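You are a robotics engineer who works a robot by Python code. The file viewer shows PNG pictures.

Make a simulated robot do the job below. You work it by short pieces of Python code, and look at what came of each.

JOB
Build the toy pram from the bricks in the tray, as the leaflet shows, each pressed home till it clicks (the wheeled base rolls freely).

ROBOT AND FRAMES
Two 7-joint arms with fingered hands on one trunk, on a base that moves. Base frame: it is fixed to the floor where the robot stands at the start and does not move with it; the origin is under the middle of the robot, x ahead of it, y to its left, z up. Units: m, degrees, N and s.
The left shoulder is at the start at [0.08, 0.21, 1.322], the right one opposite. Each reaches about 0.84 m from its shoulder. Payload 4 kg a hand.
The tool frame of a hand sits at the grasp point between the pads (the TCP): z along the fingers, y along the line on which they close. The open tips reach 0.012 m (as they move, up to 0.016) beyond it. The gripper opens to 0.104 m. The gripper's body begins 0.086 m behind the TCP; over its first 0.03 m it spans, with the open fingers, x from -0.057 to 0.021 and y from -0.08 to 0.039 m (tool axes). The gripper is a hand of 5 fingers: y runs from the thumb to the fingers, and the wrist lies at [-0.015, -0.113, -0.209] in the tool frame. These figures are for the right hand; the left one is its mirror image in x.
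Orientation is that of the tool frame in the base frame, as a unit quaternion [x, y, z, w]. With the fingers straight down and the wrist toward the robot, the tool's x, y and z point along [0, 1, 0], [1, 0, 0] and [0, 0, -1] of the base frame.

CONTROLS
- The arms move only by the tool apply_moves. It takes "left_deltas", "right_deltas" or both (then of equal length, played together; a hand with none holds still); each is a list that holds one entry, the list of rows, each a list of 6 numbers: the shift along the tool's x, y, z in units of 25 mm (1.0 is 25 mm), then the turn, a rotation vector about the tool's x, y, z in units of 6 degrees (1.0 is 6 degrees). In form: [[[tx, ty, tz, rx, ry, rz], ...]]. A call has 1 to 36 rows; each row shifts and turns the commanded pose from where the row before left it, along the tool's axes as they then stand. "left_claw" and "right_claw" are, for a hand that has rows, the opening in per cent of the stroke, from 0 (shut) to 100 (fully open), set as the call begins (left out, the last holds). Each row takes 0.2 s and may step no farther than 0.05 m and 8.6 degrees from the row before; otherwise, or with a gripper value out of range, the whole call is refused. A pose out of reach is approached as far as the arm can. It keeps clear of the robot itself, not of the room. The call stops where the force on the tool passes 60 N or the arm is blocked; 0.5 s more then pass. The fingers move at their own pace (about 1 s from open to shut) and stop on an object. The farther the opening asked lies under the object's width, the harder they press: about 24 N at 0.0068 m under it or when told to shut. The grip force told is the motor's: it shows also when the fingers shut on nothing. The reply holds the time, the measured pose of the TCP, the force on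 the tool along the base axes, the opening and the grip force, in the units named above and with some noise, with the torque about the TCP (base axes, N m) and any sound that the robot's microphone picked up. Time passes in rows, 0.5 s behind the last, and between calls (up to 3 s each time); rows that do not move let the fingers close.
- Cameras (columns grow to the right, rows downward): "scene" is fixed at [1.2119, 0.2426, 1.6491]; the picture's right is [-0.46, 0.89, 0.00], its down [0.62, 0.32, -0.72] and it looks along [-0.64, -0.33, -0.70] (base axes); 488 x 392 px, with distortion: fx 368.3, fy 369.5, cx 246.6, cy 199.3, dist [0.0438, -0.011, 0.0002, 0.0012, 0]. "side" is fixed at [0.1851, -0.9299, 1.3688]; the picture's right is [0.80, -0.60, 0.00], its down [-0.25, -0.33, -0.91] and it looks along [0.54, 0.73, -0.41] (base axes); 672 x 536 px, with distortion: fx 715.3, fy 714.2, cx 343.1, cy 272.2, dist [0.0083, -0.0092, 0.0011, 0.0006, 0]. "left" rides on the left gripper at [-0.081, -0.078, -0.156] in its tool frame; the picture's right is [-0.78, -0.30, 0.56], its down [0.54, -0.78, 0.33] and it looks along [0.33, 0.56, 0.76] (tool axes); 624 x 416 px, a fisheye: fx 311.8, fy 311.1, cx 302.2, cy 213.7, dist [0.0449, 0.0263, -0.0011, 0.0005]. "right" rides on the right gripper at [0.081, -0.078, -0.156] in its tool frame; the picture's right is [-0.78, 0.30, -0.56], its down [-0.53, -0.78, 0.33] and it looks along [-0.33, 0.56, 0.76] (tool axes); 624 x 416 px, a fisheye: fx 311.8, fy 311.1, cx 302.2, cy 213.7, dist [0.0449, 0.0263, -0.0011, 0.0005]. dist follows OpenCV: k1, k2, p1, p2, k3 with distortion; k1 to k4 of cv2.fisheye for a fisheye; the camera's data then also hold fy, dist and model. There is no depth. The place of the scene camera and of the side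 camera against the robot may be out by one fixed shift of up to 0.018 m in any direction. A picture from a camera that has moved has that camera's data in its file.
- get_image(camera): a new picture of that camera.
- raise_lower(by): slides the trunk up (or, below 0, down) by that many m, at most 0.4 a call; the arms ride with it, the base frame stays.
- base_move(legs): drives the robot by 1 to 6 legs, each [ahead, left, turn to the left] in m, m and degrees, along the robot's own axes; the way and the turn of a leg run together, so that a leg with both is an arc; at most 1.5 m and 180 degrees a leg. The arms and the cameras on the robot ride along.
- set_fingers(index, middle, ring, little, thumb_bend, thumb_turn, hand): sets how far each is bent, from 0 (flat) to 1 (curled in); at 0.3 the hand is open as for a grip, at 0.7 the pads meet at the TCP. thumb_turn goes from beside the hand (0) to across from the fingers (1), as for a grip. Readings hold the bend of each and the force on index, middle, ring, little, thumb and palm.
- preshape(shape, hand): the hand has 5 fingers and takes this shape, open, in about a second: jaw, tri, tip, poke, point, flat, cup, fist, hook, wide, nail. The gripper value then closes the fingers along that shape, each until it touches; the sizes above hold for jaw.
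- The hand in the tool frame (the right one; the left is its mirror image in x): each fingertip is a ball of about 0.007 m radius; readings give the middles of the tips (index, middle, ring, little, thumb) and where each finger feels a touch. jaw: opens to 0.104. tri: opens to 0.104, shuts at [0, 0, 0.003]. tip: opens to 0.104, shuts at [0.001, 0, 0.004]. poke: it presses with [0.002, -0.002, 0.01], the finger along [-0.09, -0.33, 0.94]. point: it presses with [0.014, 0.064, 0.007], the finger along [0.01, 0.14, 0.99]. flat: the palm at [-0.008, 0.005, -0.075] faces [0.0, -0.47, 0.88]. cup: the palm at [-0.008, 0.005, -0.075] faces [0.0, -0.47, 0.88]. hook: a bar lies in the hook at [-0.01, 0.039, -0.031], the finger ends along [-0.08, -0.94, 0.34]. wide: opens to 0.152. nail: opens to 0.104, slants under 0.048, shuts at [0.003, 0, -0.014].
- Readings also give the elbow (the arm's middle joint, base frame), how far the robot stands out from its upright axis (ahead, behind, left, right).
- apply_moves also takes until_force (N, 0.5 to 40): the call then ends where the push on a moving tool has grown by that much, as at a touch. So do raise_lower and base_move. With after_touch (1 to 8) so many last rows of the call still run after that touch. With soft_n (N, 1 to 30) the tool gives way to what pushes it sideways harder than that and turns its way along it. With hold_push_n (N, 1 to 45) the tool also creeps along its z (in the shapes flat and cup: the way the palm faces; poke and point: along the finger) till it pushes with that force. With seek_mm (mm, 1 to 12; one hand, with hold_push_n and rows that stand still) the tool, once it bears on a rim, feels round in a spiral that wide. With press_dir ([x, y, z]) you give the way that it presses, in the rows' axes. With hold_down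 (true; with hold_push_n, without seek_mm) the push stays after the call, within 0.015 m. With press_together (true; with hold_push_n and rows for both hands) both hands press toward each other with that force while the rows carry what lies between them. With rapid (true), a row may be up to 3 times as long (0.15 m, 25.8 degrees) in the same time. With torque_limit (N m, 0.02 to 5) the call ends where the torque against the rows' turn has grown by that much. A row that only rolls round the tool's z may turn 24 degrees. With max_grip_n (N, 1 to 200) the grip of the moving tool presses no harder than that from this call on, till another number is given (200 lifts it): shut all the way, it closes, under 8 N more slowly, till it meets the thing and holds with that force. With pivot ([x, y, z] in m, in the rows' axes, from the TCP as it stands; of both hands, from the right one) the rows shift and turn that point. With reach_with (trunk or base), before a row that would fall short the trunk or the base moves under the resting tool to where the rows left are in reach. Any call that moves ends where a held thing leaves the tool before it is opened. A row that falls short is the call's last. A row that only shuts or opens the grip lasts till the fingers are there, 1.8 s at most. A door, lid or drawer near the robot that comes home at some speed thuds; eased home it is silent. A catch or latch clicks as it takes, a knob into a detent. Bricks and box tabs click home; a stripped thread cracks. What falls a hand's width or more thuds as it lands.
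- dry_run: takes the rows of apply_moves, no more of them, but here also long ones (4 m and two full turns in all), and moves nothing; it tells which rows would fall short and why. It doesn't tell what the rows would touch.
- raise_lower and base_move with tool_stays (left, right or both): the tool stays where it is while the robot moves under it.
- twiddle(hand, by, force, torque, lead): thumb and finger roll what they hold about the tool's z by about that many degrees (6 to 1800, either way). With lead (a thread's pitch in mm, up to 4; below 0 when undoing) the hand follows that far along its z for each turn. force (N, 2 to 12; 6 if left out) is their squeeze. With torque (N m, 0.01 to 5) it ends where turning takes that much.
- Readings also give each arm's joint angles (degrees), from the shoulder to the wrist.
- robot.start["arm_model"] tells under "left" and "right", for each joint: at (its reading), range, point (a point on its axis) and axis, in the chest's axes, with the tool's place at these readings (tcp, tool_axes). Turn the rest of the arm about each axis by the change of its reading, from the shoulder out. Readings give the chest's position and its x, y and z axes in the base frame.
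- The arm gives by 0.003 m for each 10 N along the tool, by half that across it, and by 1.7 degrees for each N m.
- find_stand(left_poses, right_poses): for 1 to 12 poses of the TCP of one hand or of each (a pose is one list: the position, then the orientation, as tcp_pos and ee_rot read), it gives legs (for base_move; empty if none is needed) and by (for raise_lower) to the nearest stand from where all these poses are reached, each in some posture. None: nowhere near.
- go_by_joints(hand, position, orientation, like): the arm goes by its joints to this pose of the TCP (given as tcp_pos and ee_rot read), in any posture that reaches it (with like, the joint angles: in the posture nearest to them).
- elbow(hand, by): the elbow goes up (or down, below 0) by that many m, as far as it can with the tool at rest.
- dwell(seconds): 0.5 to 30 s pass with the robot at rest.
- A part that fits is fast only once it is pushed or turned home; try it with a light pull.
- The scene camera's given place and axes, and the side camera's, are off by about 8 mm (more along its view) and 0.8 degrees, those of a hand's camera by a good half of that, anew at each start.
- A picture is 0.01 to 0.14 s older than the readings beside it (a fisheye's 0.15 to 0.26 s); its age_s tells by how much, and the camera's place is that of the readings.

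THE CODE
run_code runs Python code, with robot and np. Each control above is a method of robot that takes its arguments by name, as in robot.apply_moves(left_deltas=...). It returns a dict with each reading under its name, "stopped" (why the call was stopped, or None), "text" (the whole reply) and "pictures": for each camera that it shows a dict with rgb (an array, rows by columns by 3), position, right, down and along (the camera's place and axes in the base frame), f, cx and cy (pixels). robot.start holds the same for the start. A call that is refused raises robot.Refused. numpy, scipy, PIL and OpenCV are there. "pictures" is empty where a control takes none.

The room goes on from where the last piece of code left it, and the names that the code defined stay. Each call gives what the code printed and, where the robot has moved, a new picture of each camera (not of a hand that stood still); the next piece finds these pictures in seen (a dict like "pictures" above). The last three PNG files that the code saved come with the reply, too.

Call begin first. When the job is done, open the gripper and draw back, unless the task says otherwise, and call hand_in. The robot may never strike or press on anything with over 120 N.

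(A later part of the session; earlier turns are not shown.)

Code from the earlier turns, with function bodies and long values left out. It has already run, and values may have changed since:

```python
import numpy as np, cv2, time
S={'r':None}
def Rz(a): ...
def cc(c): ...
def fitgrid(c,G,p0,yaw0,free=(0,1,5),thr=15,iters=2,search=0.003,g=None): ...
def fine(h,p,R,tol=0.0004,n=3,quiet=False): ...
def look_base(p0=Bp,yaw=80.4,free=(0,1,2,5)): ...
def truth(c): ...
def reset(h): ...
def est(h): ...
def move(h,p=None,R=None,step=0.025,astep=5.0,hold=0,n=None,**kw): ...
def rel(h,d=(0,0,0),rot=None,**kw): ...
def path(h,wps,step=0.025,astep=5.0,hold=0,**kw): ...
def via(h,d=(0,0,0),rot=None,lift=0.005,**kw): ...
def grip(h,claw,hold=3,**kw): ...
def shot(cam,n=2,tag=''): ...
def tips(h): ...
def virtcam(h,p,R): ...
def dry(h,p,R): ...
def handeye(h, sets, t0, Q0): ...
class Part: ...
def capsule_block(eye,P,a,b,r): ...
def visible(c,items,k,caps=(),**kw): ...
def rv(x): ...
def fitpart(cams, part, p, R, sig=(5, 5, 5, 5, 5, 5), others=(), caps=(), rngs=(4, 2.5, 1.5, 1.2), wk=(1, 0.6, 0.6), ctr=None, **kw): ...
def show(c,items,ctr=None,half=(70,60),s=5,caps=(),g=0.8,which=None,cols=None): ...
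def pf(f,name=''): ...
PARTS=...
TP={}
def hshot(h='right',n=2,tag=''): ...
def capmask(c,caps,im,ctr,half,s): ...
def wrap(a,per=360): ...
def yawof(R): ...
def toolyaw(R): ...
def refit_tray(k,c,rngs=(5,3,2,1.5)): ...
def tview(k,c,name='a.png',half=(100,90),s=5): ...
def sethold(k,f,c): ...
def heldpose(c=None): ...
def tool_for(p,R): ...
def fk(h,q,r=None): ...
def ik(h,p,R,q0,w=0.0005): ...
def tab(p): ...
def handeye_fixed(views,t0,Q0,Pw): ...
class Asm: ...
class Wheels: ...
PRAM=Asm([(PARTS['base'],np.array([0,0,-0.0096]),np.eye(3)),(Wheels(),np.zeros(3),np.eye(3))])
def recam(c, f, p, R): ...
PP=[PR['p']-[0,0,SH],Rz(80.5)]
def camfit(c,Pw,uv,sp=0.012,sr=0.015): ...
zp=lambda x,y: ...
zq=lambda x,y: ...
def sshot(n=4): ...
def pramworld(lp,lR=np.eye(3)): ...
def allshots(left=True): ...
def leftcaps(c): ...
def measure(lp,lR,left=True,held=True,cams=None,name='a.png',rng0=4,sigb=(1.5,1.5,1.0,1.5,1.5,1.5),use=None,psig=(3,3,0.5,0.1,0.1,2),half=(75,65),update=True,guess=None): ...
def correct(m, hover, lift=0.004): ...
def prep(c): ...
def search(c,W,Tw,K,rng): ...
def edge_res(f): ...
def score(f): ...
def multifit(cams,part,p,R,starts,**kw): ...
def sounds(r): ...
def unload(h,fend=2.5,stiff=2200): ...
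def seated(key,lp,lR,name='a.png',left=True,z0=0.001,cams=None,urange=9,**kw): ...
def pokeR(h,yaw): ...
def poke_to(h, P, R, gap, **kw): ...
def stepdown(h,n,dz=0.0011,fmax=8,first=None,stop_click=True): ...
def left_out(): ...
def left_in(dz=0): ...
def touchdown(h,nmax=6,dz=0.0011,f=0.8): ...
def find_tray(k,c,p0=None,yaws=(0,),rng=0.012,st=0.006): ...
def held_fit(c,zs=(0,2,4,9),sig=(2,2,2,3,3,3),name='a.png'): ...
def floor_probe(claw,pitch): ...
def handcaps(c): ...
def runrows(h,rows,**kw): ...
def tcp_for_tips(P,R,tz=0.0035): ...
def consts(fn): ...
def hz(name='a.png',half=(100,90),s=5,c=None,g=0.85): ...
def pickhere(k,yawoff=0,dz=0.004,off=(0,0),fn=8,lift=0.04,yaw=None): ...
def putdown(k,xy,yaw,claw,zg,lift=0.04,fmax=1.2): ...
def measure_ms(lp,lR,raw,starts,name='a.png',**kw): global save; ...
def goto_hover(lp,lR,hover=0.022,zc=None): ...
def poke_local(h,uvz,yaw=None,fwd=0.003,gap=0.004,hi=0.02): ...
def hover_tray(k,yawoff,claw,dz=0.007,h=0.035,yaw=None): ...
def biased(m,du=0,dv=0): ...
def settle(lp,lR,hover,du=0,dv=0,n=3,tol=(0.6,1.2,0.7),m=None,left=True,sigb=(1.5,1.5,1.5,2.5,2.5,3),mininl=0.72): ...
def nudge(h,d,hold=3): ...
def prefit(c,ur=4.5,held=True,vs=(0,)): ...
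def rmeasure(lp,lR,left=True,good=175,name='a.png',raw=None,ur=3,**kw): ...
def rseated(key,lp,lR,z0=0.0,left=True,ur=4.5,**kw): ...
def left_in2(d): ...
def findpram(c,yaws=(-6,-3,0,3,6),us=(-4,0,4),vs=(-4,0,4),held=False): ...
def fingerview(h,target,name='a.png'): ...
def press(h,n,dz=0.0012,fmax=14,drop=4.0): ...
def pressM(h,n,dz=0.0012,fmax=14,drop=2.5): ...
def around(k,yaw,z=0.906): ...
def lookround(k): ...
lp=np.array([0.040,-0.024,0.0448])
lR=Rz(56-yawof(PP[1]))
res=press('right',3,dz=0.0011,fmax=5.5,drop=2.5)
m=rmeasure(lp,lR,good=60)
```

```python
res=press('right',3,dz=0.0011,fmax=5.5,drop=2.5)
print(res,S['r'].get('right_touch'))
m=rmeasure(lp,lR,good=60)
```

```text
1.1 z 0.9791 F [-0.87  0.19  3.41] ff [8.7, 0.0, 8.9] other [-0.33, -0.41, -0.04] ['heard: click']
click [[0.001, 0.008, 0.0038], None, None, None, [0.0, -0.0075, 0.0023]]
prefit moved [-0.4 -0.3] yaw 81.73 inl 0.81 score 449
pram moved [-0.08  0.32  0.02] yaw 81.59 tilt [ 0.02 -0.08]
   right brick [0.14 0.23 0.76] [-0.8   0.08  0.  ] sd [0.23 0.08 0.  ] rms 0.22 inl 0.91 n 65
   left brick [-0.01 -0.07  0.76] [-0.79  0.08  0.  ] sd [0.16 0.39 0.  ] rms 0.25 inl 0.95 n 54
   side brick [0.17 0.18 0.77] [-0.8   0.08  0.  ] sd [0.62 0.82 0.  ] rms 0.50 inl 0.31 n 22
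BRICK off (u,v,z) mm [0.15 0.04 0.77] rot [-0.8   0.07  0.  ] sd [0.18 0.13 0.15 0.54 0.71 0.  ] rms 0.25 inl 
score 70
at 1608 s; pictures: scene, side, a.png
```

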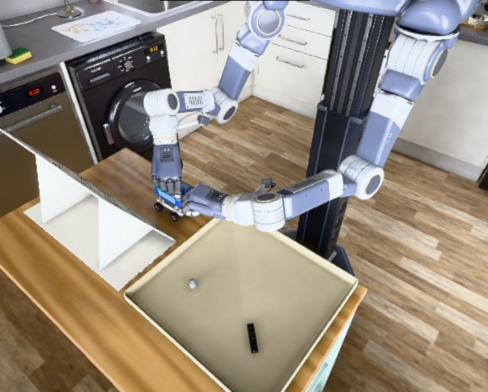

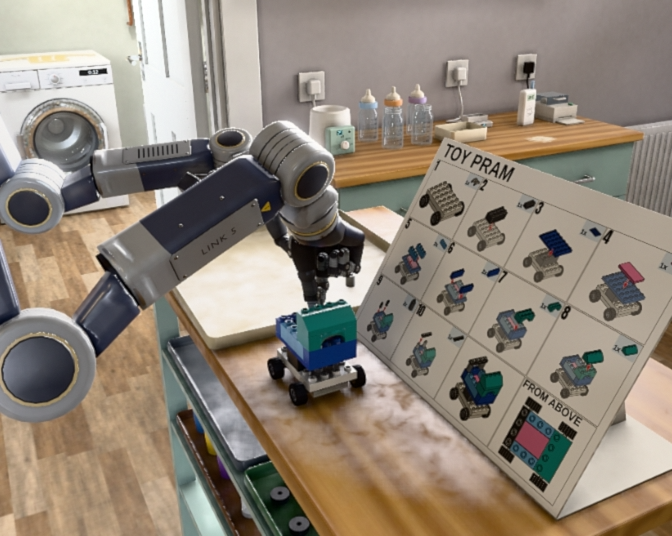

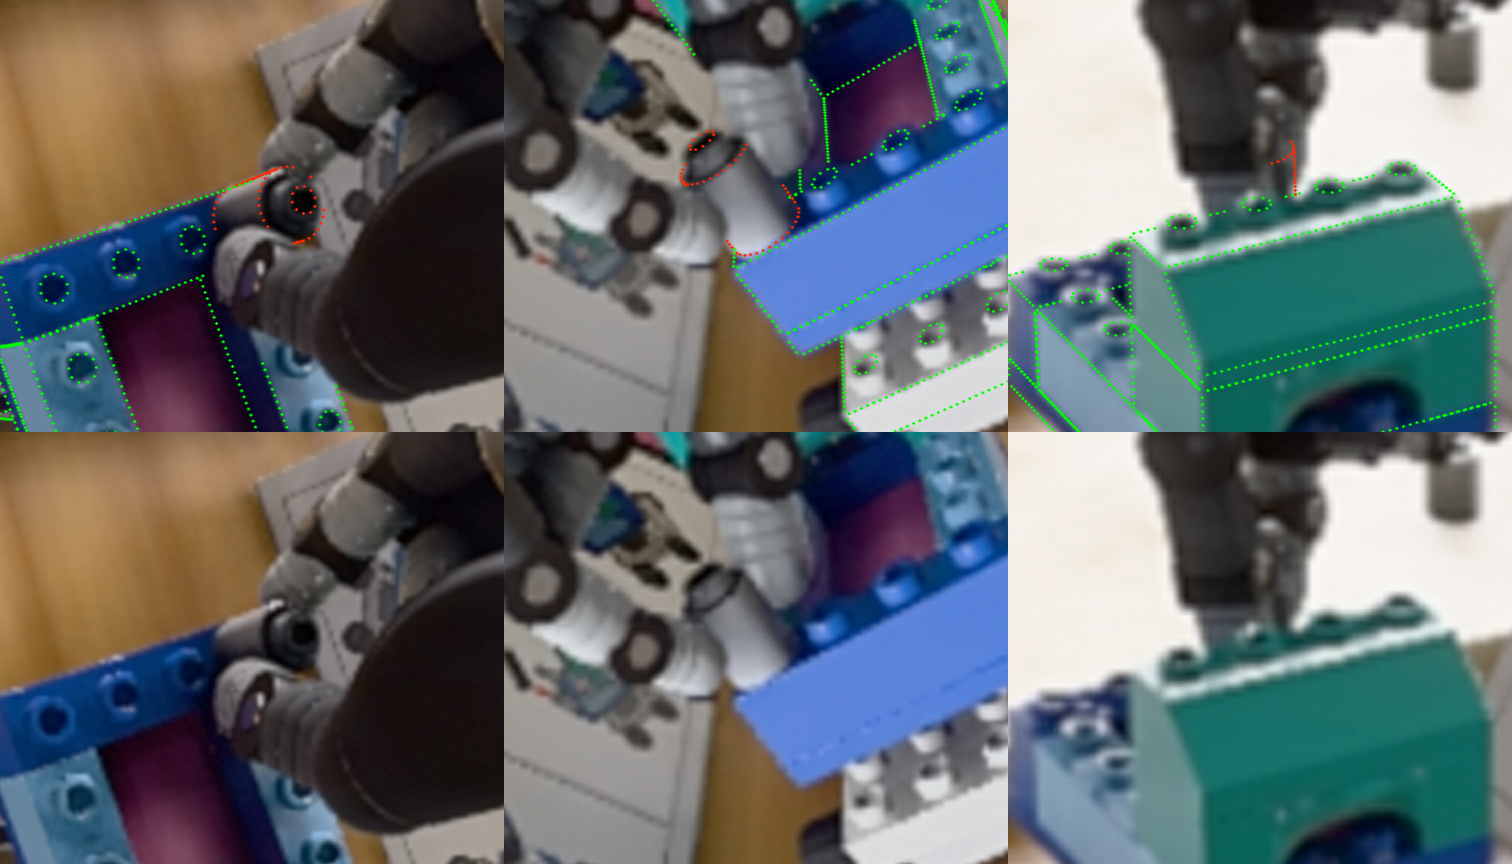

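```python
res=press('right',1,dz=0.0011,fmax=5.5,drop=2.5)
m=rmeasure(lp,lR,good=60)
unload('right',fend=1.5)
grip('right',24,hold=6,max_grip_n=200)
rel('right',(0,0,0.03),step=0.005)
rel('right',(0,0,0.02),step=0.01,hold=2)
m=rseated('roundB',lp,lR)
```

```text
1.1 z 0.9787 F [ 0.04 -0.17  5.24] ff [8.7, 0.1, 9.3] other [-0.08, -0.16, -0.05] []
prefit moved [-0.9  0.1] yaw 81.71 inl 0.79 score 438
pram moved [-0.06  0.33  0.01] yaw 81.60 tilt [ 0.02 -0.08]
   right brick [0.18 0.21 0.57] [-0.26  0.17  0.  ] sd [0.23 0.08 0.  ] rms 0.24 inl 0.90 n 64
   left brick [-0.02 -0.05  0.57] [-0.26  0.18  0.  ] sd [0.16 0.38 0.  ] rms 0.26 inl 0.87 n 54
   side brick [-0.16 -0.28  0.57] [-0.25  0.16  0.  ] sd [0.49 0.65 0.  ] rms 0.31 inl 0.66 n 23
BRICK off (u,v,z) mm [0.19 0.06 0.57] rot [-0.26  0.17  0.  ] sd [0.18 0.14 0.14 0.55 0.69 0.  ] rms 0.27 inl 
score 75
  unload F 5.14 up 1.6 []
  unload F 2.53 up 1.1 []
  F 0.06
r p=[ 0.6494 -0.2438  0.9772] yaw=35.9 z=[ 0.003  0.001 -1.   ] F=[-0.5, -1.0, -0.6] M=[-0.03, 0.0, -0.02] w=0.0251 g=0.0 ff=[0.0, 0.0, 0.0, 0.0, 0.0, 0.0] | right joints allow a turn about the tool's z of: [120.0, -160.0]
r p=[ 0.6475 -0.2446  1.0088] yaw=35.9 z=[ 0.004  0.003 -1.   ] F=[0.4, 0.2, 0.1] M=[-0.01, 0.0, 0.03] w=0.0251 g=0.0 ff=[0.0, 0.0, 0.1, 0.1, 0.1, 0.0] | right joints allow a turn about the tool's z of: [110.0, -160.0]
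r p=[ 0.6483 -0.2439  1.0278] yaw=35.9 z=[ 0.002  0.004 -1.   ] F=[-0.5, -0.2, 0.4] M=[0.02, 0.01, 0.0] w=0.0251 g=0.1 ff=[0.0, 0.1, 0.0, 0.0, 0.0, 0.0] | right joints allow a turn about the tool's z of: [100.0, -160.0]
prefit moved [-3.4  1.6] yaw 81.80 inl 0.82 score 544
   right pram dx [-0.21  0.25  0.71  0.21  0.09 -0.09] rms 0.25 inl 0.88 n 1210
   left pram dx [-0.57 -0.51 -0.29  0.27  0.26 -0.18] rms 0.34 inl 0.75 n 1426
   side pram dx [ 2.25  2.35 -1.46  0.07 -0.14 -0.28] rms 0.23 inl 0.90 n 1320
pram moved [-0.03  0.04  0.09] yaw 81.93 tilt [ 0.07 -0.05]
   scores [123. 131. 132. 133. 133.] [1.4, 0.5, 0.2, 0.1, 0.0]
   right brick [0.28 0.28 0.25] [0.01 0.59 0.  ] sd [0.19 0.09 0.  ] rms 0.28 inl 0.80 n 98
   left brick [-0.36 -0.43  0.27] [0.07 0.6  0.  ] sd [0.13 0.39 0.  ] rms 0.28 inl 0.86 n 92
   side brick [-0.39  0.22  0.23] [0.03 0.58 0.  ] sd [0.35 0.48 0.  ] rms 0.26 inl 0.94 n 63
BRICK off (u,v,z) mm [ 0.28 -0.14  0.27] rot [0.04 0.58 0.  ] sd [0.15 0.13 0.13 0.51 0.61 0.  ] rms 0.30 inl 0.79
at 1619 s; pictures: scene, right, side, a.png
```

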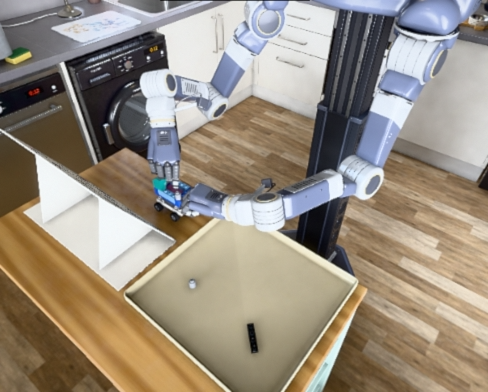

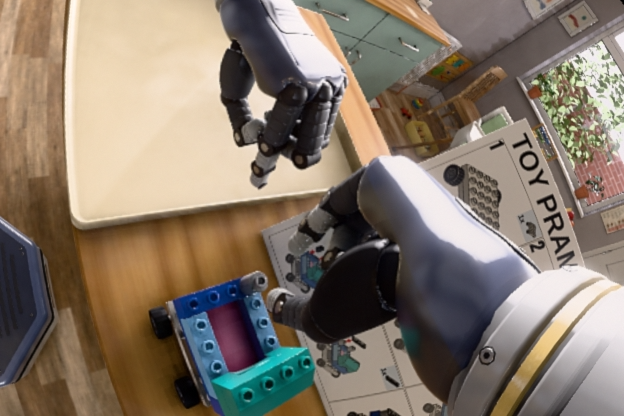

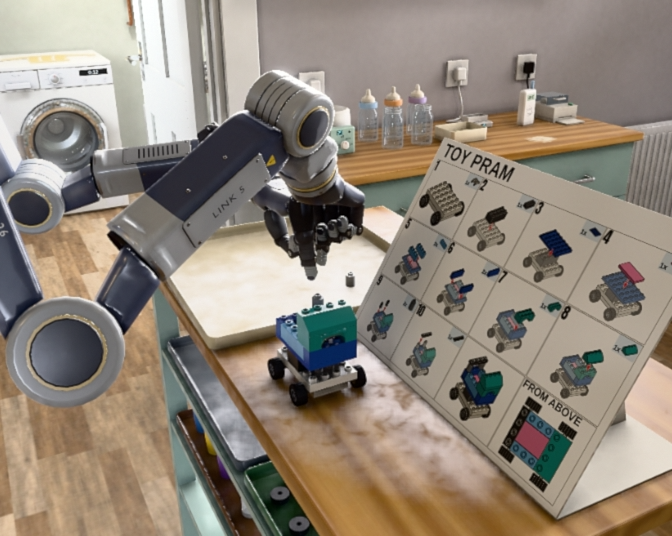

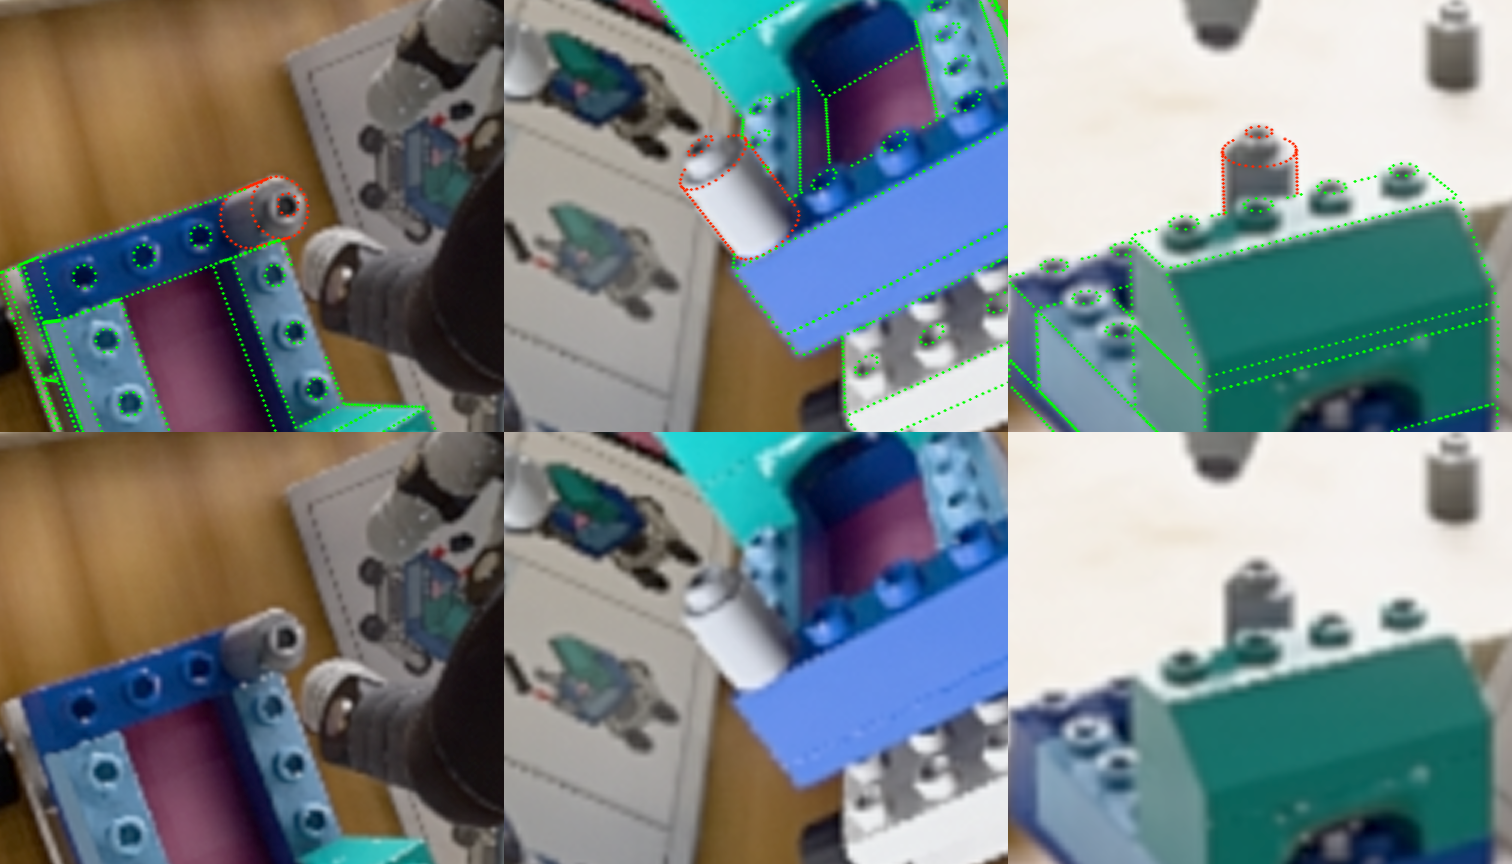

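```python
PRAM.items.append((PARTS['round'],lp.copy(),lR.copy()))
left_out()
c=hover_tray('roundA',0,30,dz=0.005,h=0.035,yaw=0)
f=TP['roundA']; print(f['p'],f['inl'])
c,t=around('roundA',0)
```

```text
left elbow [0.3858, 0.2501, 1.0358] [41.0, 20.6, 19.6, 97.7, 61.5, -70.0, -57.2]
0 every row is in reach
r p=[ 0.8247 -0.0853  0.9396] yaw=0.2 z=[-0.001 -0.004 -1.   ] F=[-0.2, 0.6, 0.4] M=[0.0, 0.02, 0.03] w=0.03 g=0.1 ff=[0.0, 0.0, 0.0, 0.1, 0.1, 0.0] | right joints allow a turn about the tool's z of: [60.0, -70.0]
roundA p [ 0.8239 -0.0849  0.8882] yaw -0.00 tilt [-0. -0.] sd [0.18 0.18 0.38 0.   0.   0.  ] rms 0.31 inl 0.77 n 99
elbow [0.4482, -0.2467, 1.1185]
[ 0.8239 -0.0849  0.8882] 0.7670665852688011
r p=[ 0.8236 -0.0847  0.9066] yaw=0.2 z=[-0.001 -0.004 -1.   ] F=[-0.4, -1.1, 0.0] M=[-0.02, 0.03, -0.02] w=0.03 g=0.0 ff=[0.0, 0.1, 0.0, 0.0, 0.0, 0.0] | right joints allow a turn about the tool's z of: [50.0, -60.0]
roundA p [ 0.8244 -0.0851  0.8881] yaw -0.00 tilt [0. 0.] sd [0.2  0.2  0.38 0.   0.   0.  ] rms 0.36 inl 0.66 n 94
round in tool [-0.2  0.5 18. ] tips [[-0.6, 23.4, 3.2], [-0.4, -22.9, 2.6]]
at 1633 s; pictures: scene, right, left, side, a.png
```

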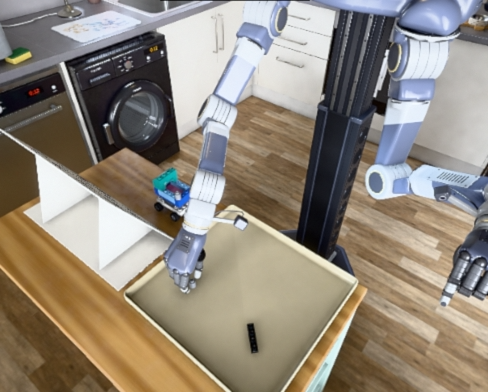

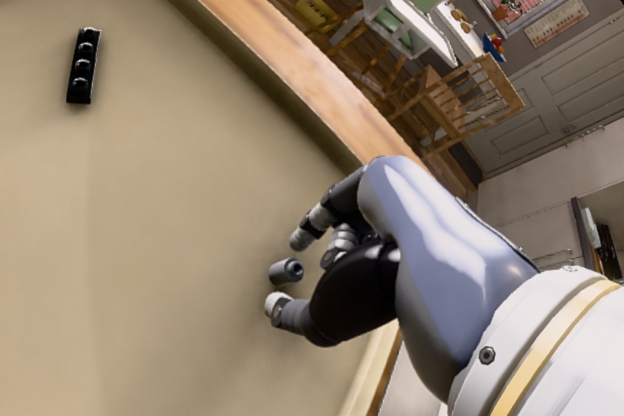

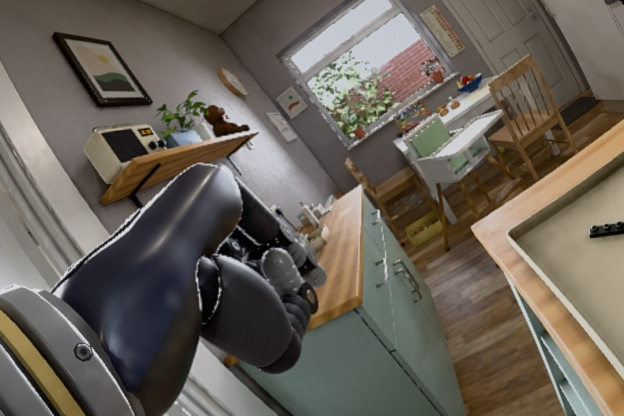

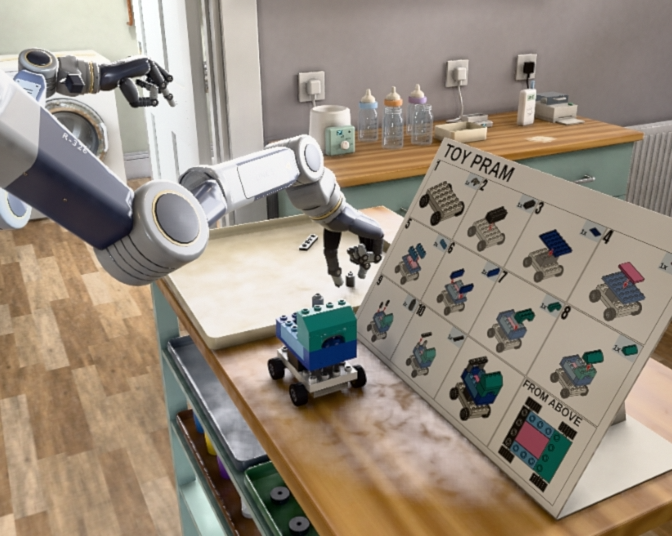

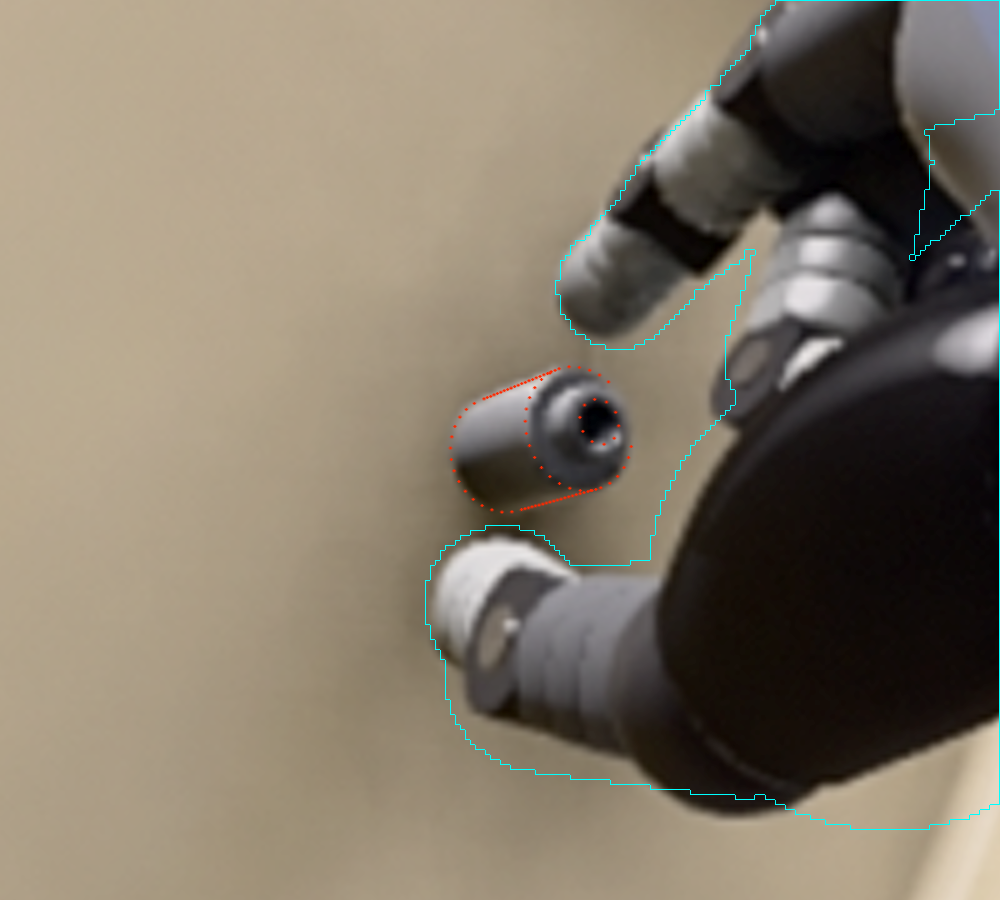

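```python
grip('right',0,hold=9,max_grip_n=6)
print(S['r'].get('right_touch'))
c,t=lookround('roundA'); sethold('roundA',TP['roundA'],c)
assert abs(t[0])<1.5 and S['r']['right_width']>0.008
rel('right',(0,0,0.012),step=0.004)
rel('right',(0,0,0.03),step=0.01,hold=2)
c=hshot(); f=held_fit(c,name='h.png')
lp=np.array([0.040,0.024,0.0448]); lR=Rz(36-yawof(PP[1]))
pw,Rw=pramworld(lp,lR); tp,tR=tool_for(pw+[0,0,0.016],Rw); print(tp,toolyaw(tR))
assert abs(toolyaw(tR)-36)<5
goto_hover(lp,lR,hover=0.016,zc=1.035)
left_in2([-0.005,0.025,0])
m=rmeasure(lp,lR,good=60)
```

```text
r p=[ 0.8233 -0.0847  0.9063] yaw=0.2 z=[-0.001 -0.004 -1.   ] F=[-0.6, 0.2, -0.5] M=[-0.04, -0.02, 0.01] w=0.0107 g=5.8 ff=[6.4, 0.0, 0.0, 0.0, 6.4, 0.0] | right joints allow a turn about the tool's z of: [50.0, -60.0]
[[0.001, 0.0071, 0.0042], None, None, None, [-0.0008, -0.0085, 0.0024]]
roundA p [ 0.8248 -0.0853  0.8882] yaw -0.00 tilt [0. 0.] sd [0.23 0.21 0.38 0.   0.   0.  ] rms 0.26 inl 0.85 n 55
round in tool [-0.4  0.9 17.9] tips [[1.1, 12.3, 3.8], [0.5, -13.8, 3.1]]
held roundA t [-0.42  0.95 17.92] long axis [-0.0008  1.     -0.0003] up [-0.0008 -0.0003 -1.    ]
r p=[ 0.8232 -0.0855  0.9186] yaw=-0.2 z=[-0.001 -0.004 -1.   ] F=[1.3, 0.0, 0.0] M=[0.0, -0.03, 0.0] w=0.0107 g=6.6 ff=[6.4, 0.0, 0.0, 0.0, 6.5, 0.1] | right joints allow a turn about the tool's z of: [60.0, -60.0]
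r p=[ 0.8249 -0.0849  0.9474] yaw=-0.2 z=[-0.001 -0.004 -1.   ] F=[-0.8, 0.7, 0.1] M=[-0.01, 0.01, -0.03] w=0.0107 g=5.3 ff=[6.4, 0.0, 0.0, 0.0, 6.4, 0.1] | right joints allow a turn about the tool's z of: [60.0, -70.0]
 p [ 0.8241 -0.0848  0.9314] yaw -0.07 tilt [1.   0.03] sd [0.56 0.47 1.14 0.79 0.88 3.  ] rms 0.20 inl 0.90 n 65
[34. 45. 39. 34. 34. 20.]
in tool [ 0.2  0.2 16.6] touch [[0.0015, 0.0081, 0.0041], None, None, None, [0.0001, -0.0087, 0.0029]] tips [[1.1, 12.3, 3.8], [-8.5, -1.9, -59.5], [0.5, -13.8, 3.1]]
[ 0.6011 -0.2363  0.9953] 36.04858303488154
r p=[ 0.6015 -0.2369  0.9962] yaw=36.0 z=[-0.008 -0.003 -1.   ] F=[-0.4, 0.9, -0.1] M=[0.02, 0.02, -0.01] w=0.0114 g=6.0 ff=[6.3, 0.1, 0.0, 0.1, 6.2, 0.1] | right joints allow a turn about the tool's z of: [100.0, -170.0]
left elbow [0.4213, 0.1806, 1.0493]
prefit moved [ 0.2 -0.1] yaw 81.95 inl 0.87 score 431
pram moved [-0.38  0.19 -0.01] yaw 82.07 tilt [ 0.01 -0.08]
   right brick [-0.58  1.35 17.4 ] [1.22 1.01 0.  ] sd [0.19 0.08 0.  ] rms 0.23 inl 0.87 n 68
   left brick [-0.45  1.38 17.39] [1.27 1.03 0.  ] sd [0.13 0.41 0.  ] rms 0.31 inl 0.75 n 52
   side brick [-0.31  1.59 17.41] [1.25 1.02 0.  ] sd [0.35 0.46 0.  ] rms 0.19 inl 0.88 n 45
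BRICK off (u,v,z) mm [-0.56  1.42 17.4 ] rot [1.25 1.02 0.  ] sd [0.15 0.13 0.12 0.52 0.62 0.  ] rms 0.26 inl 
score 88
at 1653 s; pictures: scene, right, left, side, h.png, a.png
```

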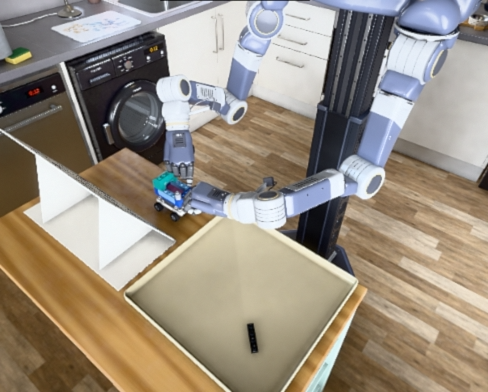

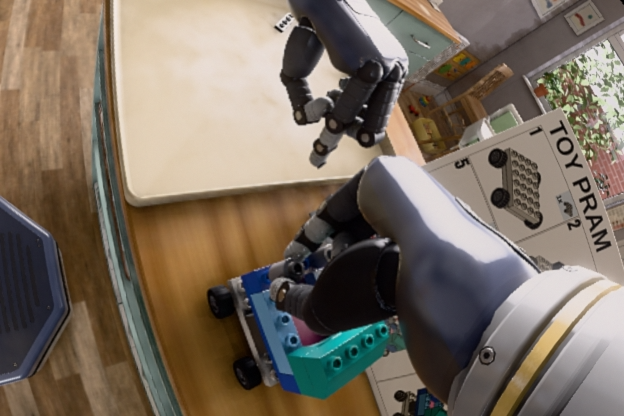

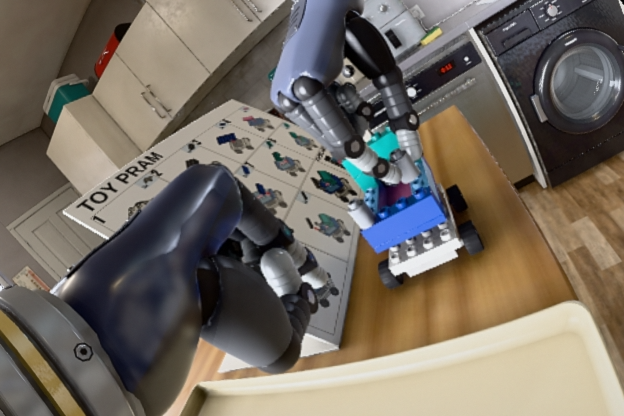

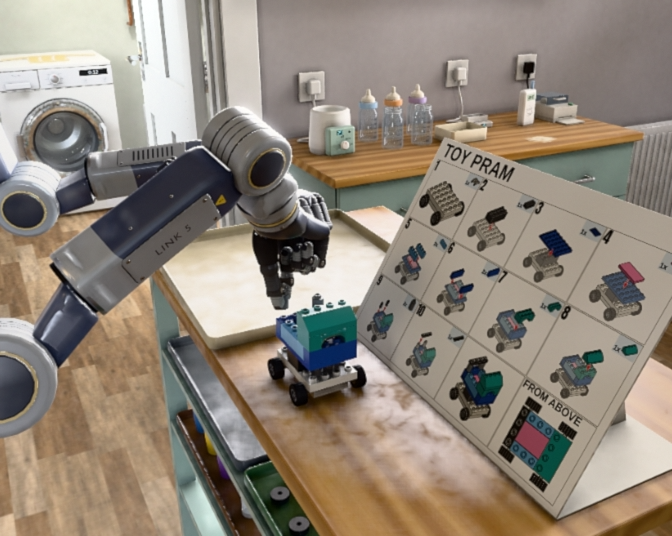

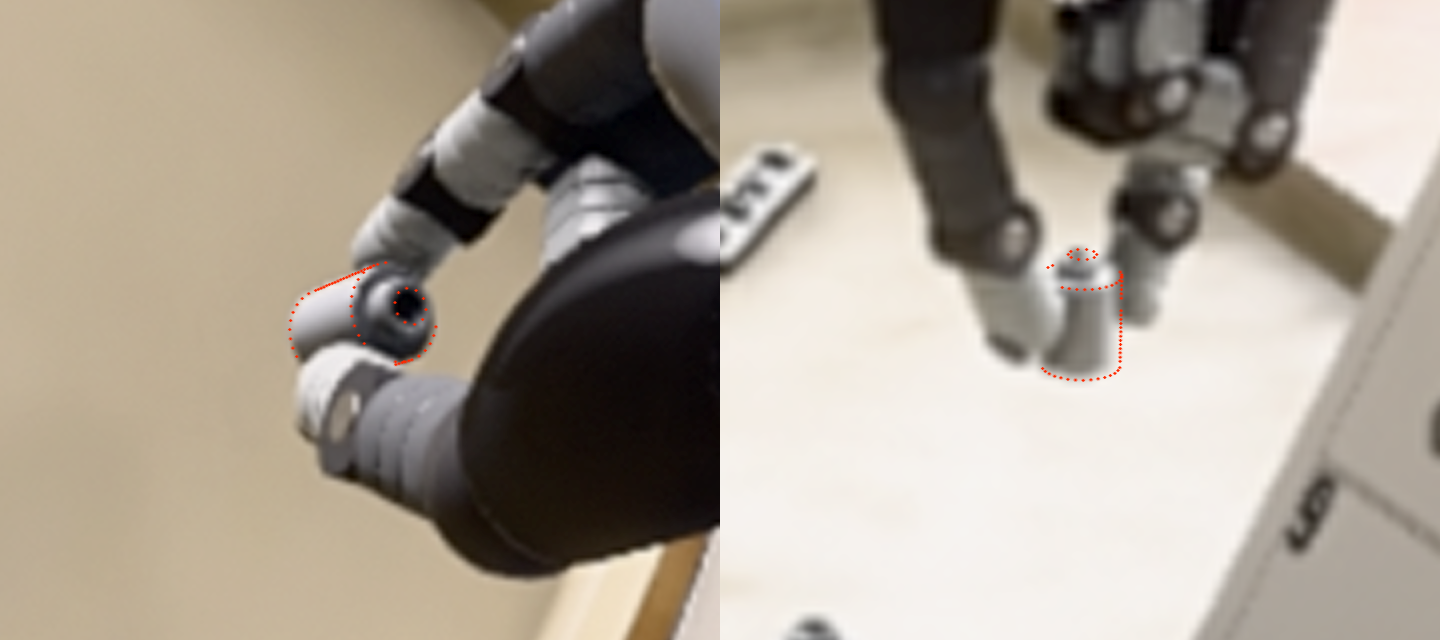

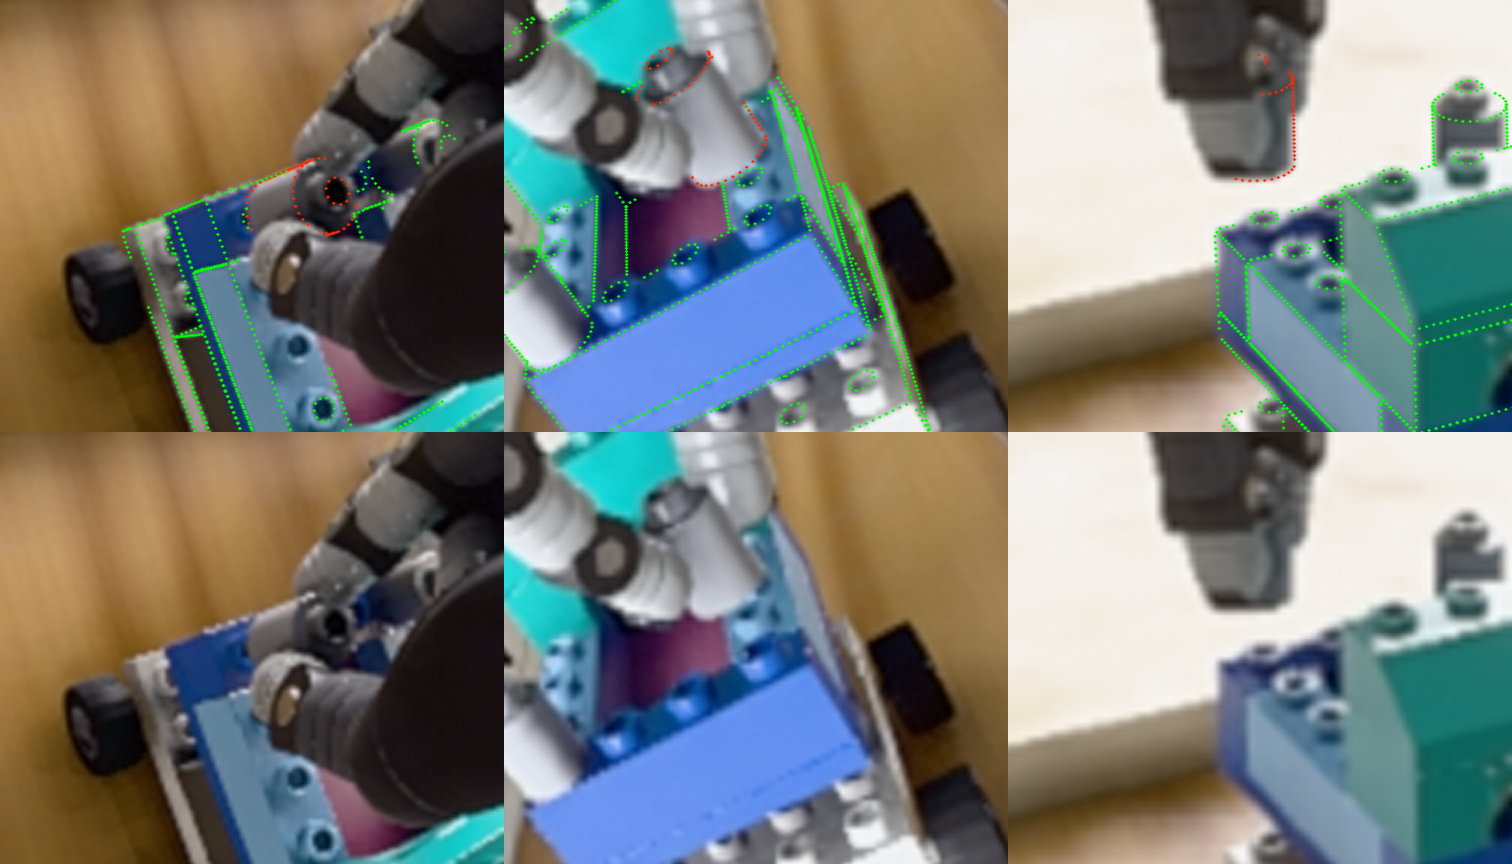

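```python
p0,R0=est('right')
move('right',p0+PP[1]@np.array([0.0005,-0.0013,-0.0105]),R0,step=0.004,hold=3)
m=rmeasure(lp,lR,good=60)
```

```text
r p=[ 0.6027 -0.2364  0.9851] yaw=35.9 z=[-0.005 -0.002 -1.   ] F=[-0.1, -0.8, 0.7] M=[0.0, 0.0, 0.0] w=0.01 g=5.7 ff=[5.8, 0.1, 0.0, 0.0, 5.9, 0.1] | right joints allow a turn about the tool's z of: [110.0, -170.0]
prefit moved [-1.5  0.5] yaw 81.99 inl 0.87 score 421
pram moved [-0.18  0.16  0.04] yaw 82.02 tilt [ 0.02 -0.09]
   right brick [ 0.45 -0.08  7.28] [0.59 1.19 0.  ] sd [0.18 0.08 0.  ] rms 0.19 inl 0.94 n 68
   left brick [0.53 0.05 7.27] [0.62 1.24 0.  ] sd [0.12 0.37 0.  ] rms 0.26 inl 0.89 n 60
   side brick [1.06 0.42 7.3 ] [0.61 1.23 0.  ] sd [0.36 0.49 0.  ] rms 0.26 inl 0.80 n 42
BRICK off (u,v,z) mm [0.46 0.07 7.28] rot [0.62 1.22 0.  ] sd [0.17 0.13 0.12 0.5  0.61 0.  ] rms 0.27 inl 0.8
score 92
at 1656 s; pictures: scene, right, side, a.png
```

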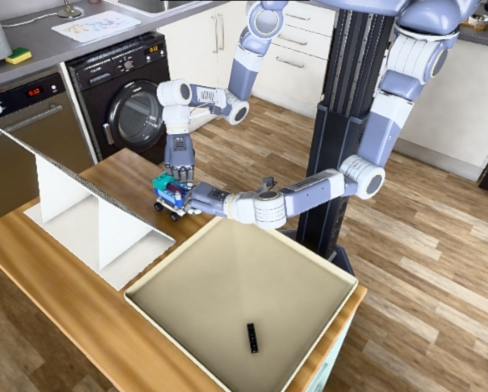

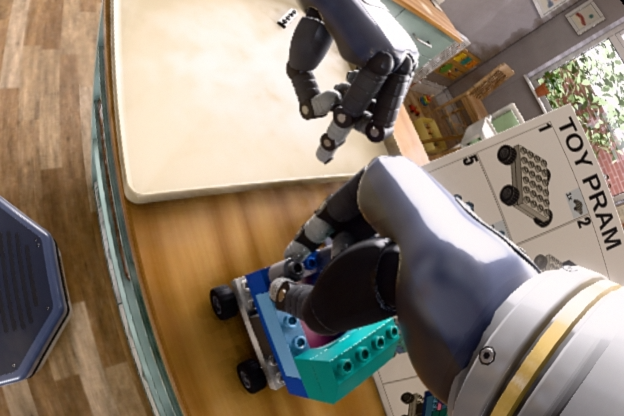

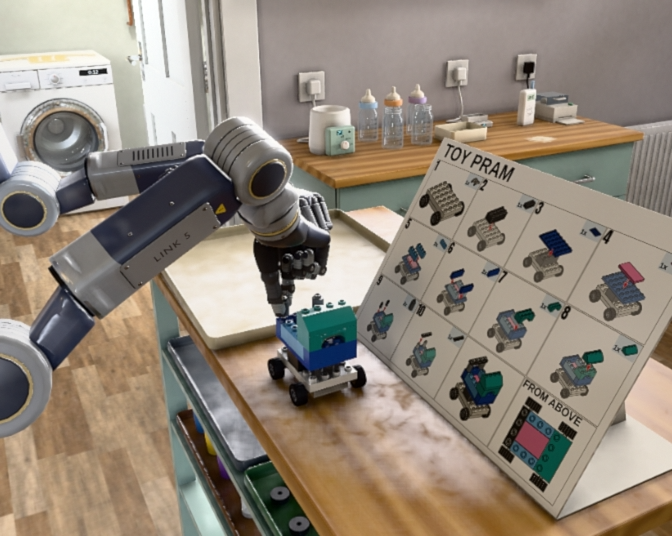

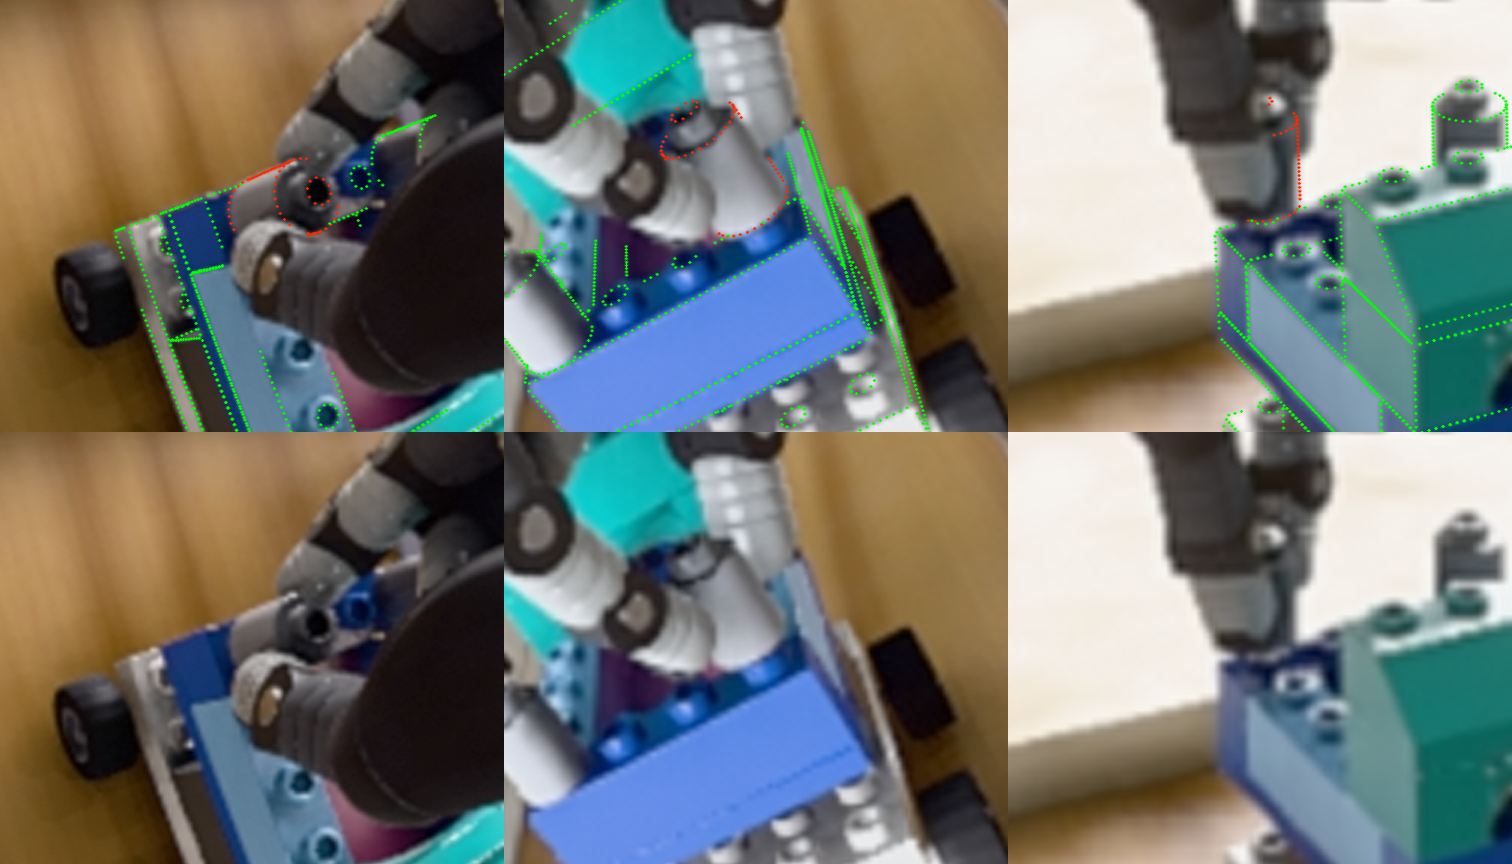

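```python
nudge('right',PP[1]@np.array([-0.0003,0,-0.0022]))
m=rmeasure(lp,lR,good=60)
if np.hypot(m['e'][0],m['e'][1])<0.9:
    stepdown('right',3,dz=0.0011,fmax=1.0)
    m=rmeasure(lp,lR,good=60)
```

```text
nudge [-0.  -0.3 -2.2] F [0.17, 0.13, -0.18] []
prefit moved [-1.8  0.8] yaw 81.99 inl 0.88 score 424
pram moved [-0.11  0.13  0.09] yaw 82.10 tilt [ 0.04 -0.08]
   right brick [ 0.68 -0.35  4.52] [1.76 1.17 0.  ] sd [0.19 0.08 0.  ] rms 0.24 inl 0.88 n 68
   left brick [ 0.74 -0.1   4.5 ] [1.81 1.23 0.  ] sd [0.11 0.37 0.  ] rms 0.26 inl 0.85 n 57
   side brick [0.61 0.43 4.51] [1.79 1.2  0.  ] sd [0.42 0.56 0.  ] rms 0.22 inl 0.87 n 42
BRICK off (u,v,z) mm [ 0.69 -0.09  4.53] rot [1.8 1.2 0. ] sd [0.15 0.13 0.13 0.52 0.61 0.  ] rms 0.28 inl 0.8
score 90
down 1.1 p [0.6024, -0.2359, 0.9814] F [0.27 0.08 1.03] ff [6.7, 0.0, 6.6] tip [ 1.1 12.3  3.8] []
prefit moved [-1.3  0.7] yaw 82.02 inl 0.88 score 435
pram moved [-0.26  0.01  0.02] yaw 82.08 tilt [ 0.02 -0.09]
   right brick [ 0.78 -0.45  4.41] [0.49 2.75 0.  ] sd [0.2  0.08 0.  ] rms 0.22 inl 0.94 n 60
   left brick [0.78 0.01 4.38] [0.5  2.82 0.  ] sd [0.13 0.37 0.  ] rms 0.25 inl 0.86 n 52
   side brick [0.67 0.12 4.4 ] [0.47 2.8  0.  ] sd [0.42 0.61 0.  ] rms 0.25 inl 0.90 n 45
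BRICK off (u,v,z) mm [ 0.74 -0.04  4.4 ] rot [0.49 2.8  0.  ] sd [0.16 0.14 0.13 0.53 0.65 0.  ] rms 0.24 inl 
score 88
at 1660 s; pictures: scene, right, side, a.png
```

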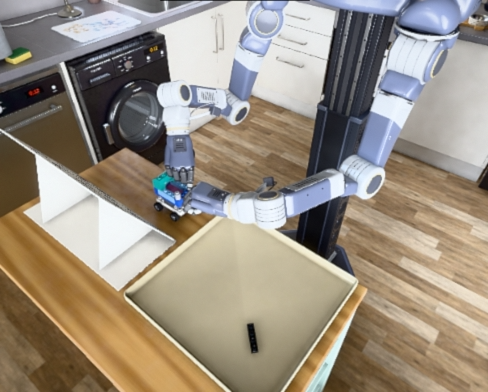

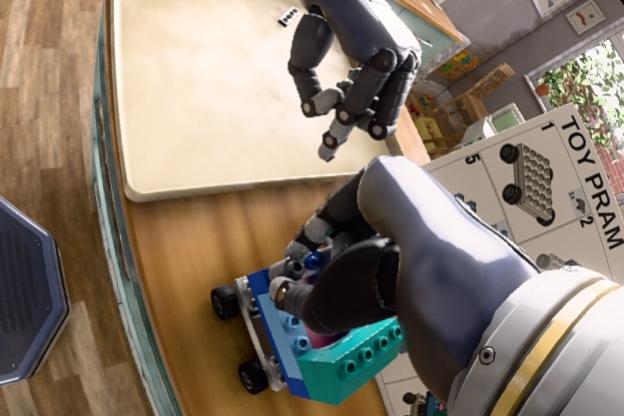

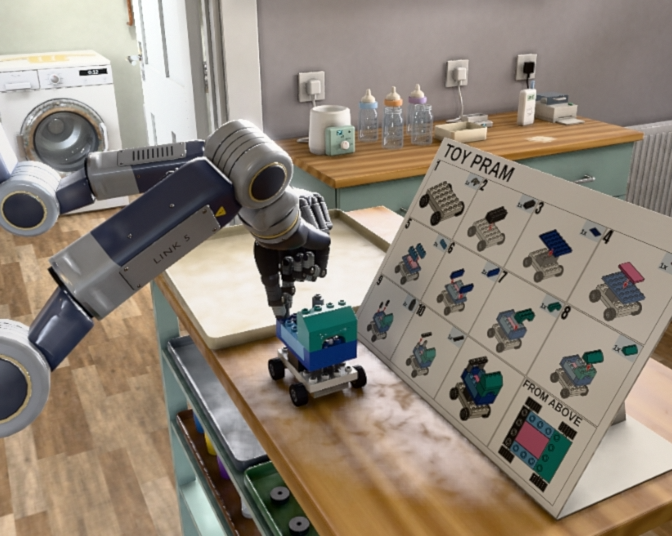

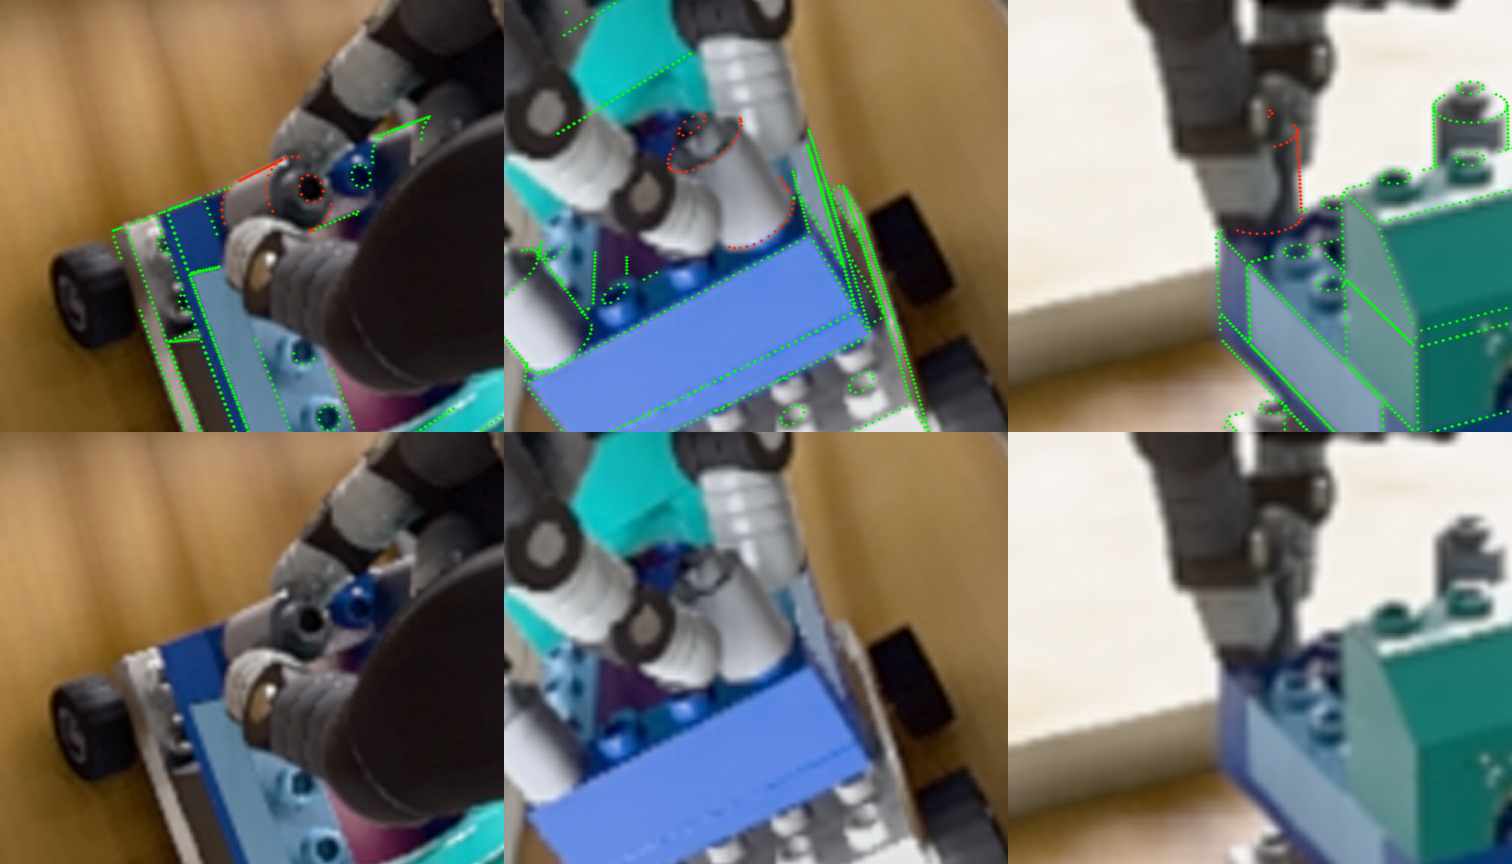

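```python
nudge('right',PP[1]@np.array([0,0,0.0018]),hold=2)
nudge('right',PP[1]@np.array([-0.0011,0,0.0]))
m=rmeasure(lp,lR,good=60)
if np.hypot(m['e'][0],m['e'][1])<0.55:
    stepdown('right',3,dz=0.0011,fmax=1.3)
    m=rmeasure(lp,lR,good=60)
```

```text
nudge [0.  0.  1.8] F [-0.51, 0.15, 0.24] []
nudge [-0.2 -1.1  0. ] F [-0.08, 0.05, 0.18] []
prefit moved [-2.2  0.1] yaw 81.95 inl 0.88 score 429
pram moved [0.03 0.38 0.1 ] yaw 82.17 tilt [ 0.01 -0.07]
   right brick [0.62 0.26 5.7 ] [1.58 1.74 0.  ] sd [0.2  0.08 0.  ] rms 0.23 inl 0.88 n 61
   left brick [0.65 0.42 5.68] [1.62 1.77 0.  ] sd [0.14 0.37 0.  ] rms 0.26 inl 0.81 n 53
   side brick [0.51 0.94 5.69] [1.6  1.75 0.  ] sd [0.44 0.63 0.  ] rms 0.20 inl 0.88 n 39
BRICK off (u,v,z) mm [0.6  0.52 5.7 ] rot [1.61 1.75 0.  ] sd [0.17 0.13 0.13 0.54 0.68 0.  ] rms 0.27 inl 0.8
score 82
at 1662 s; pictures: scene, side, a.png
```

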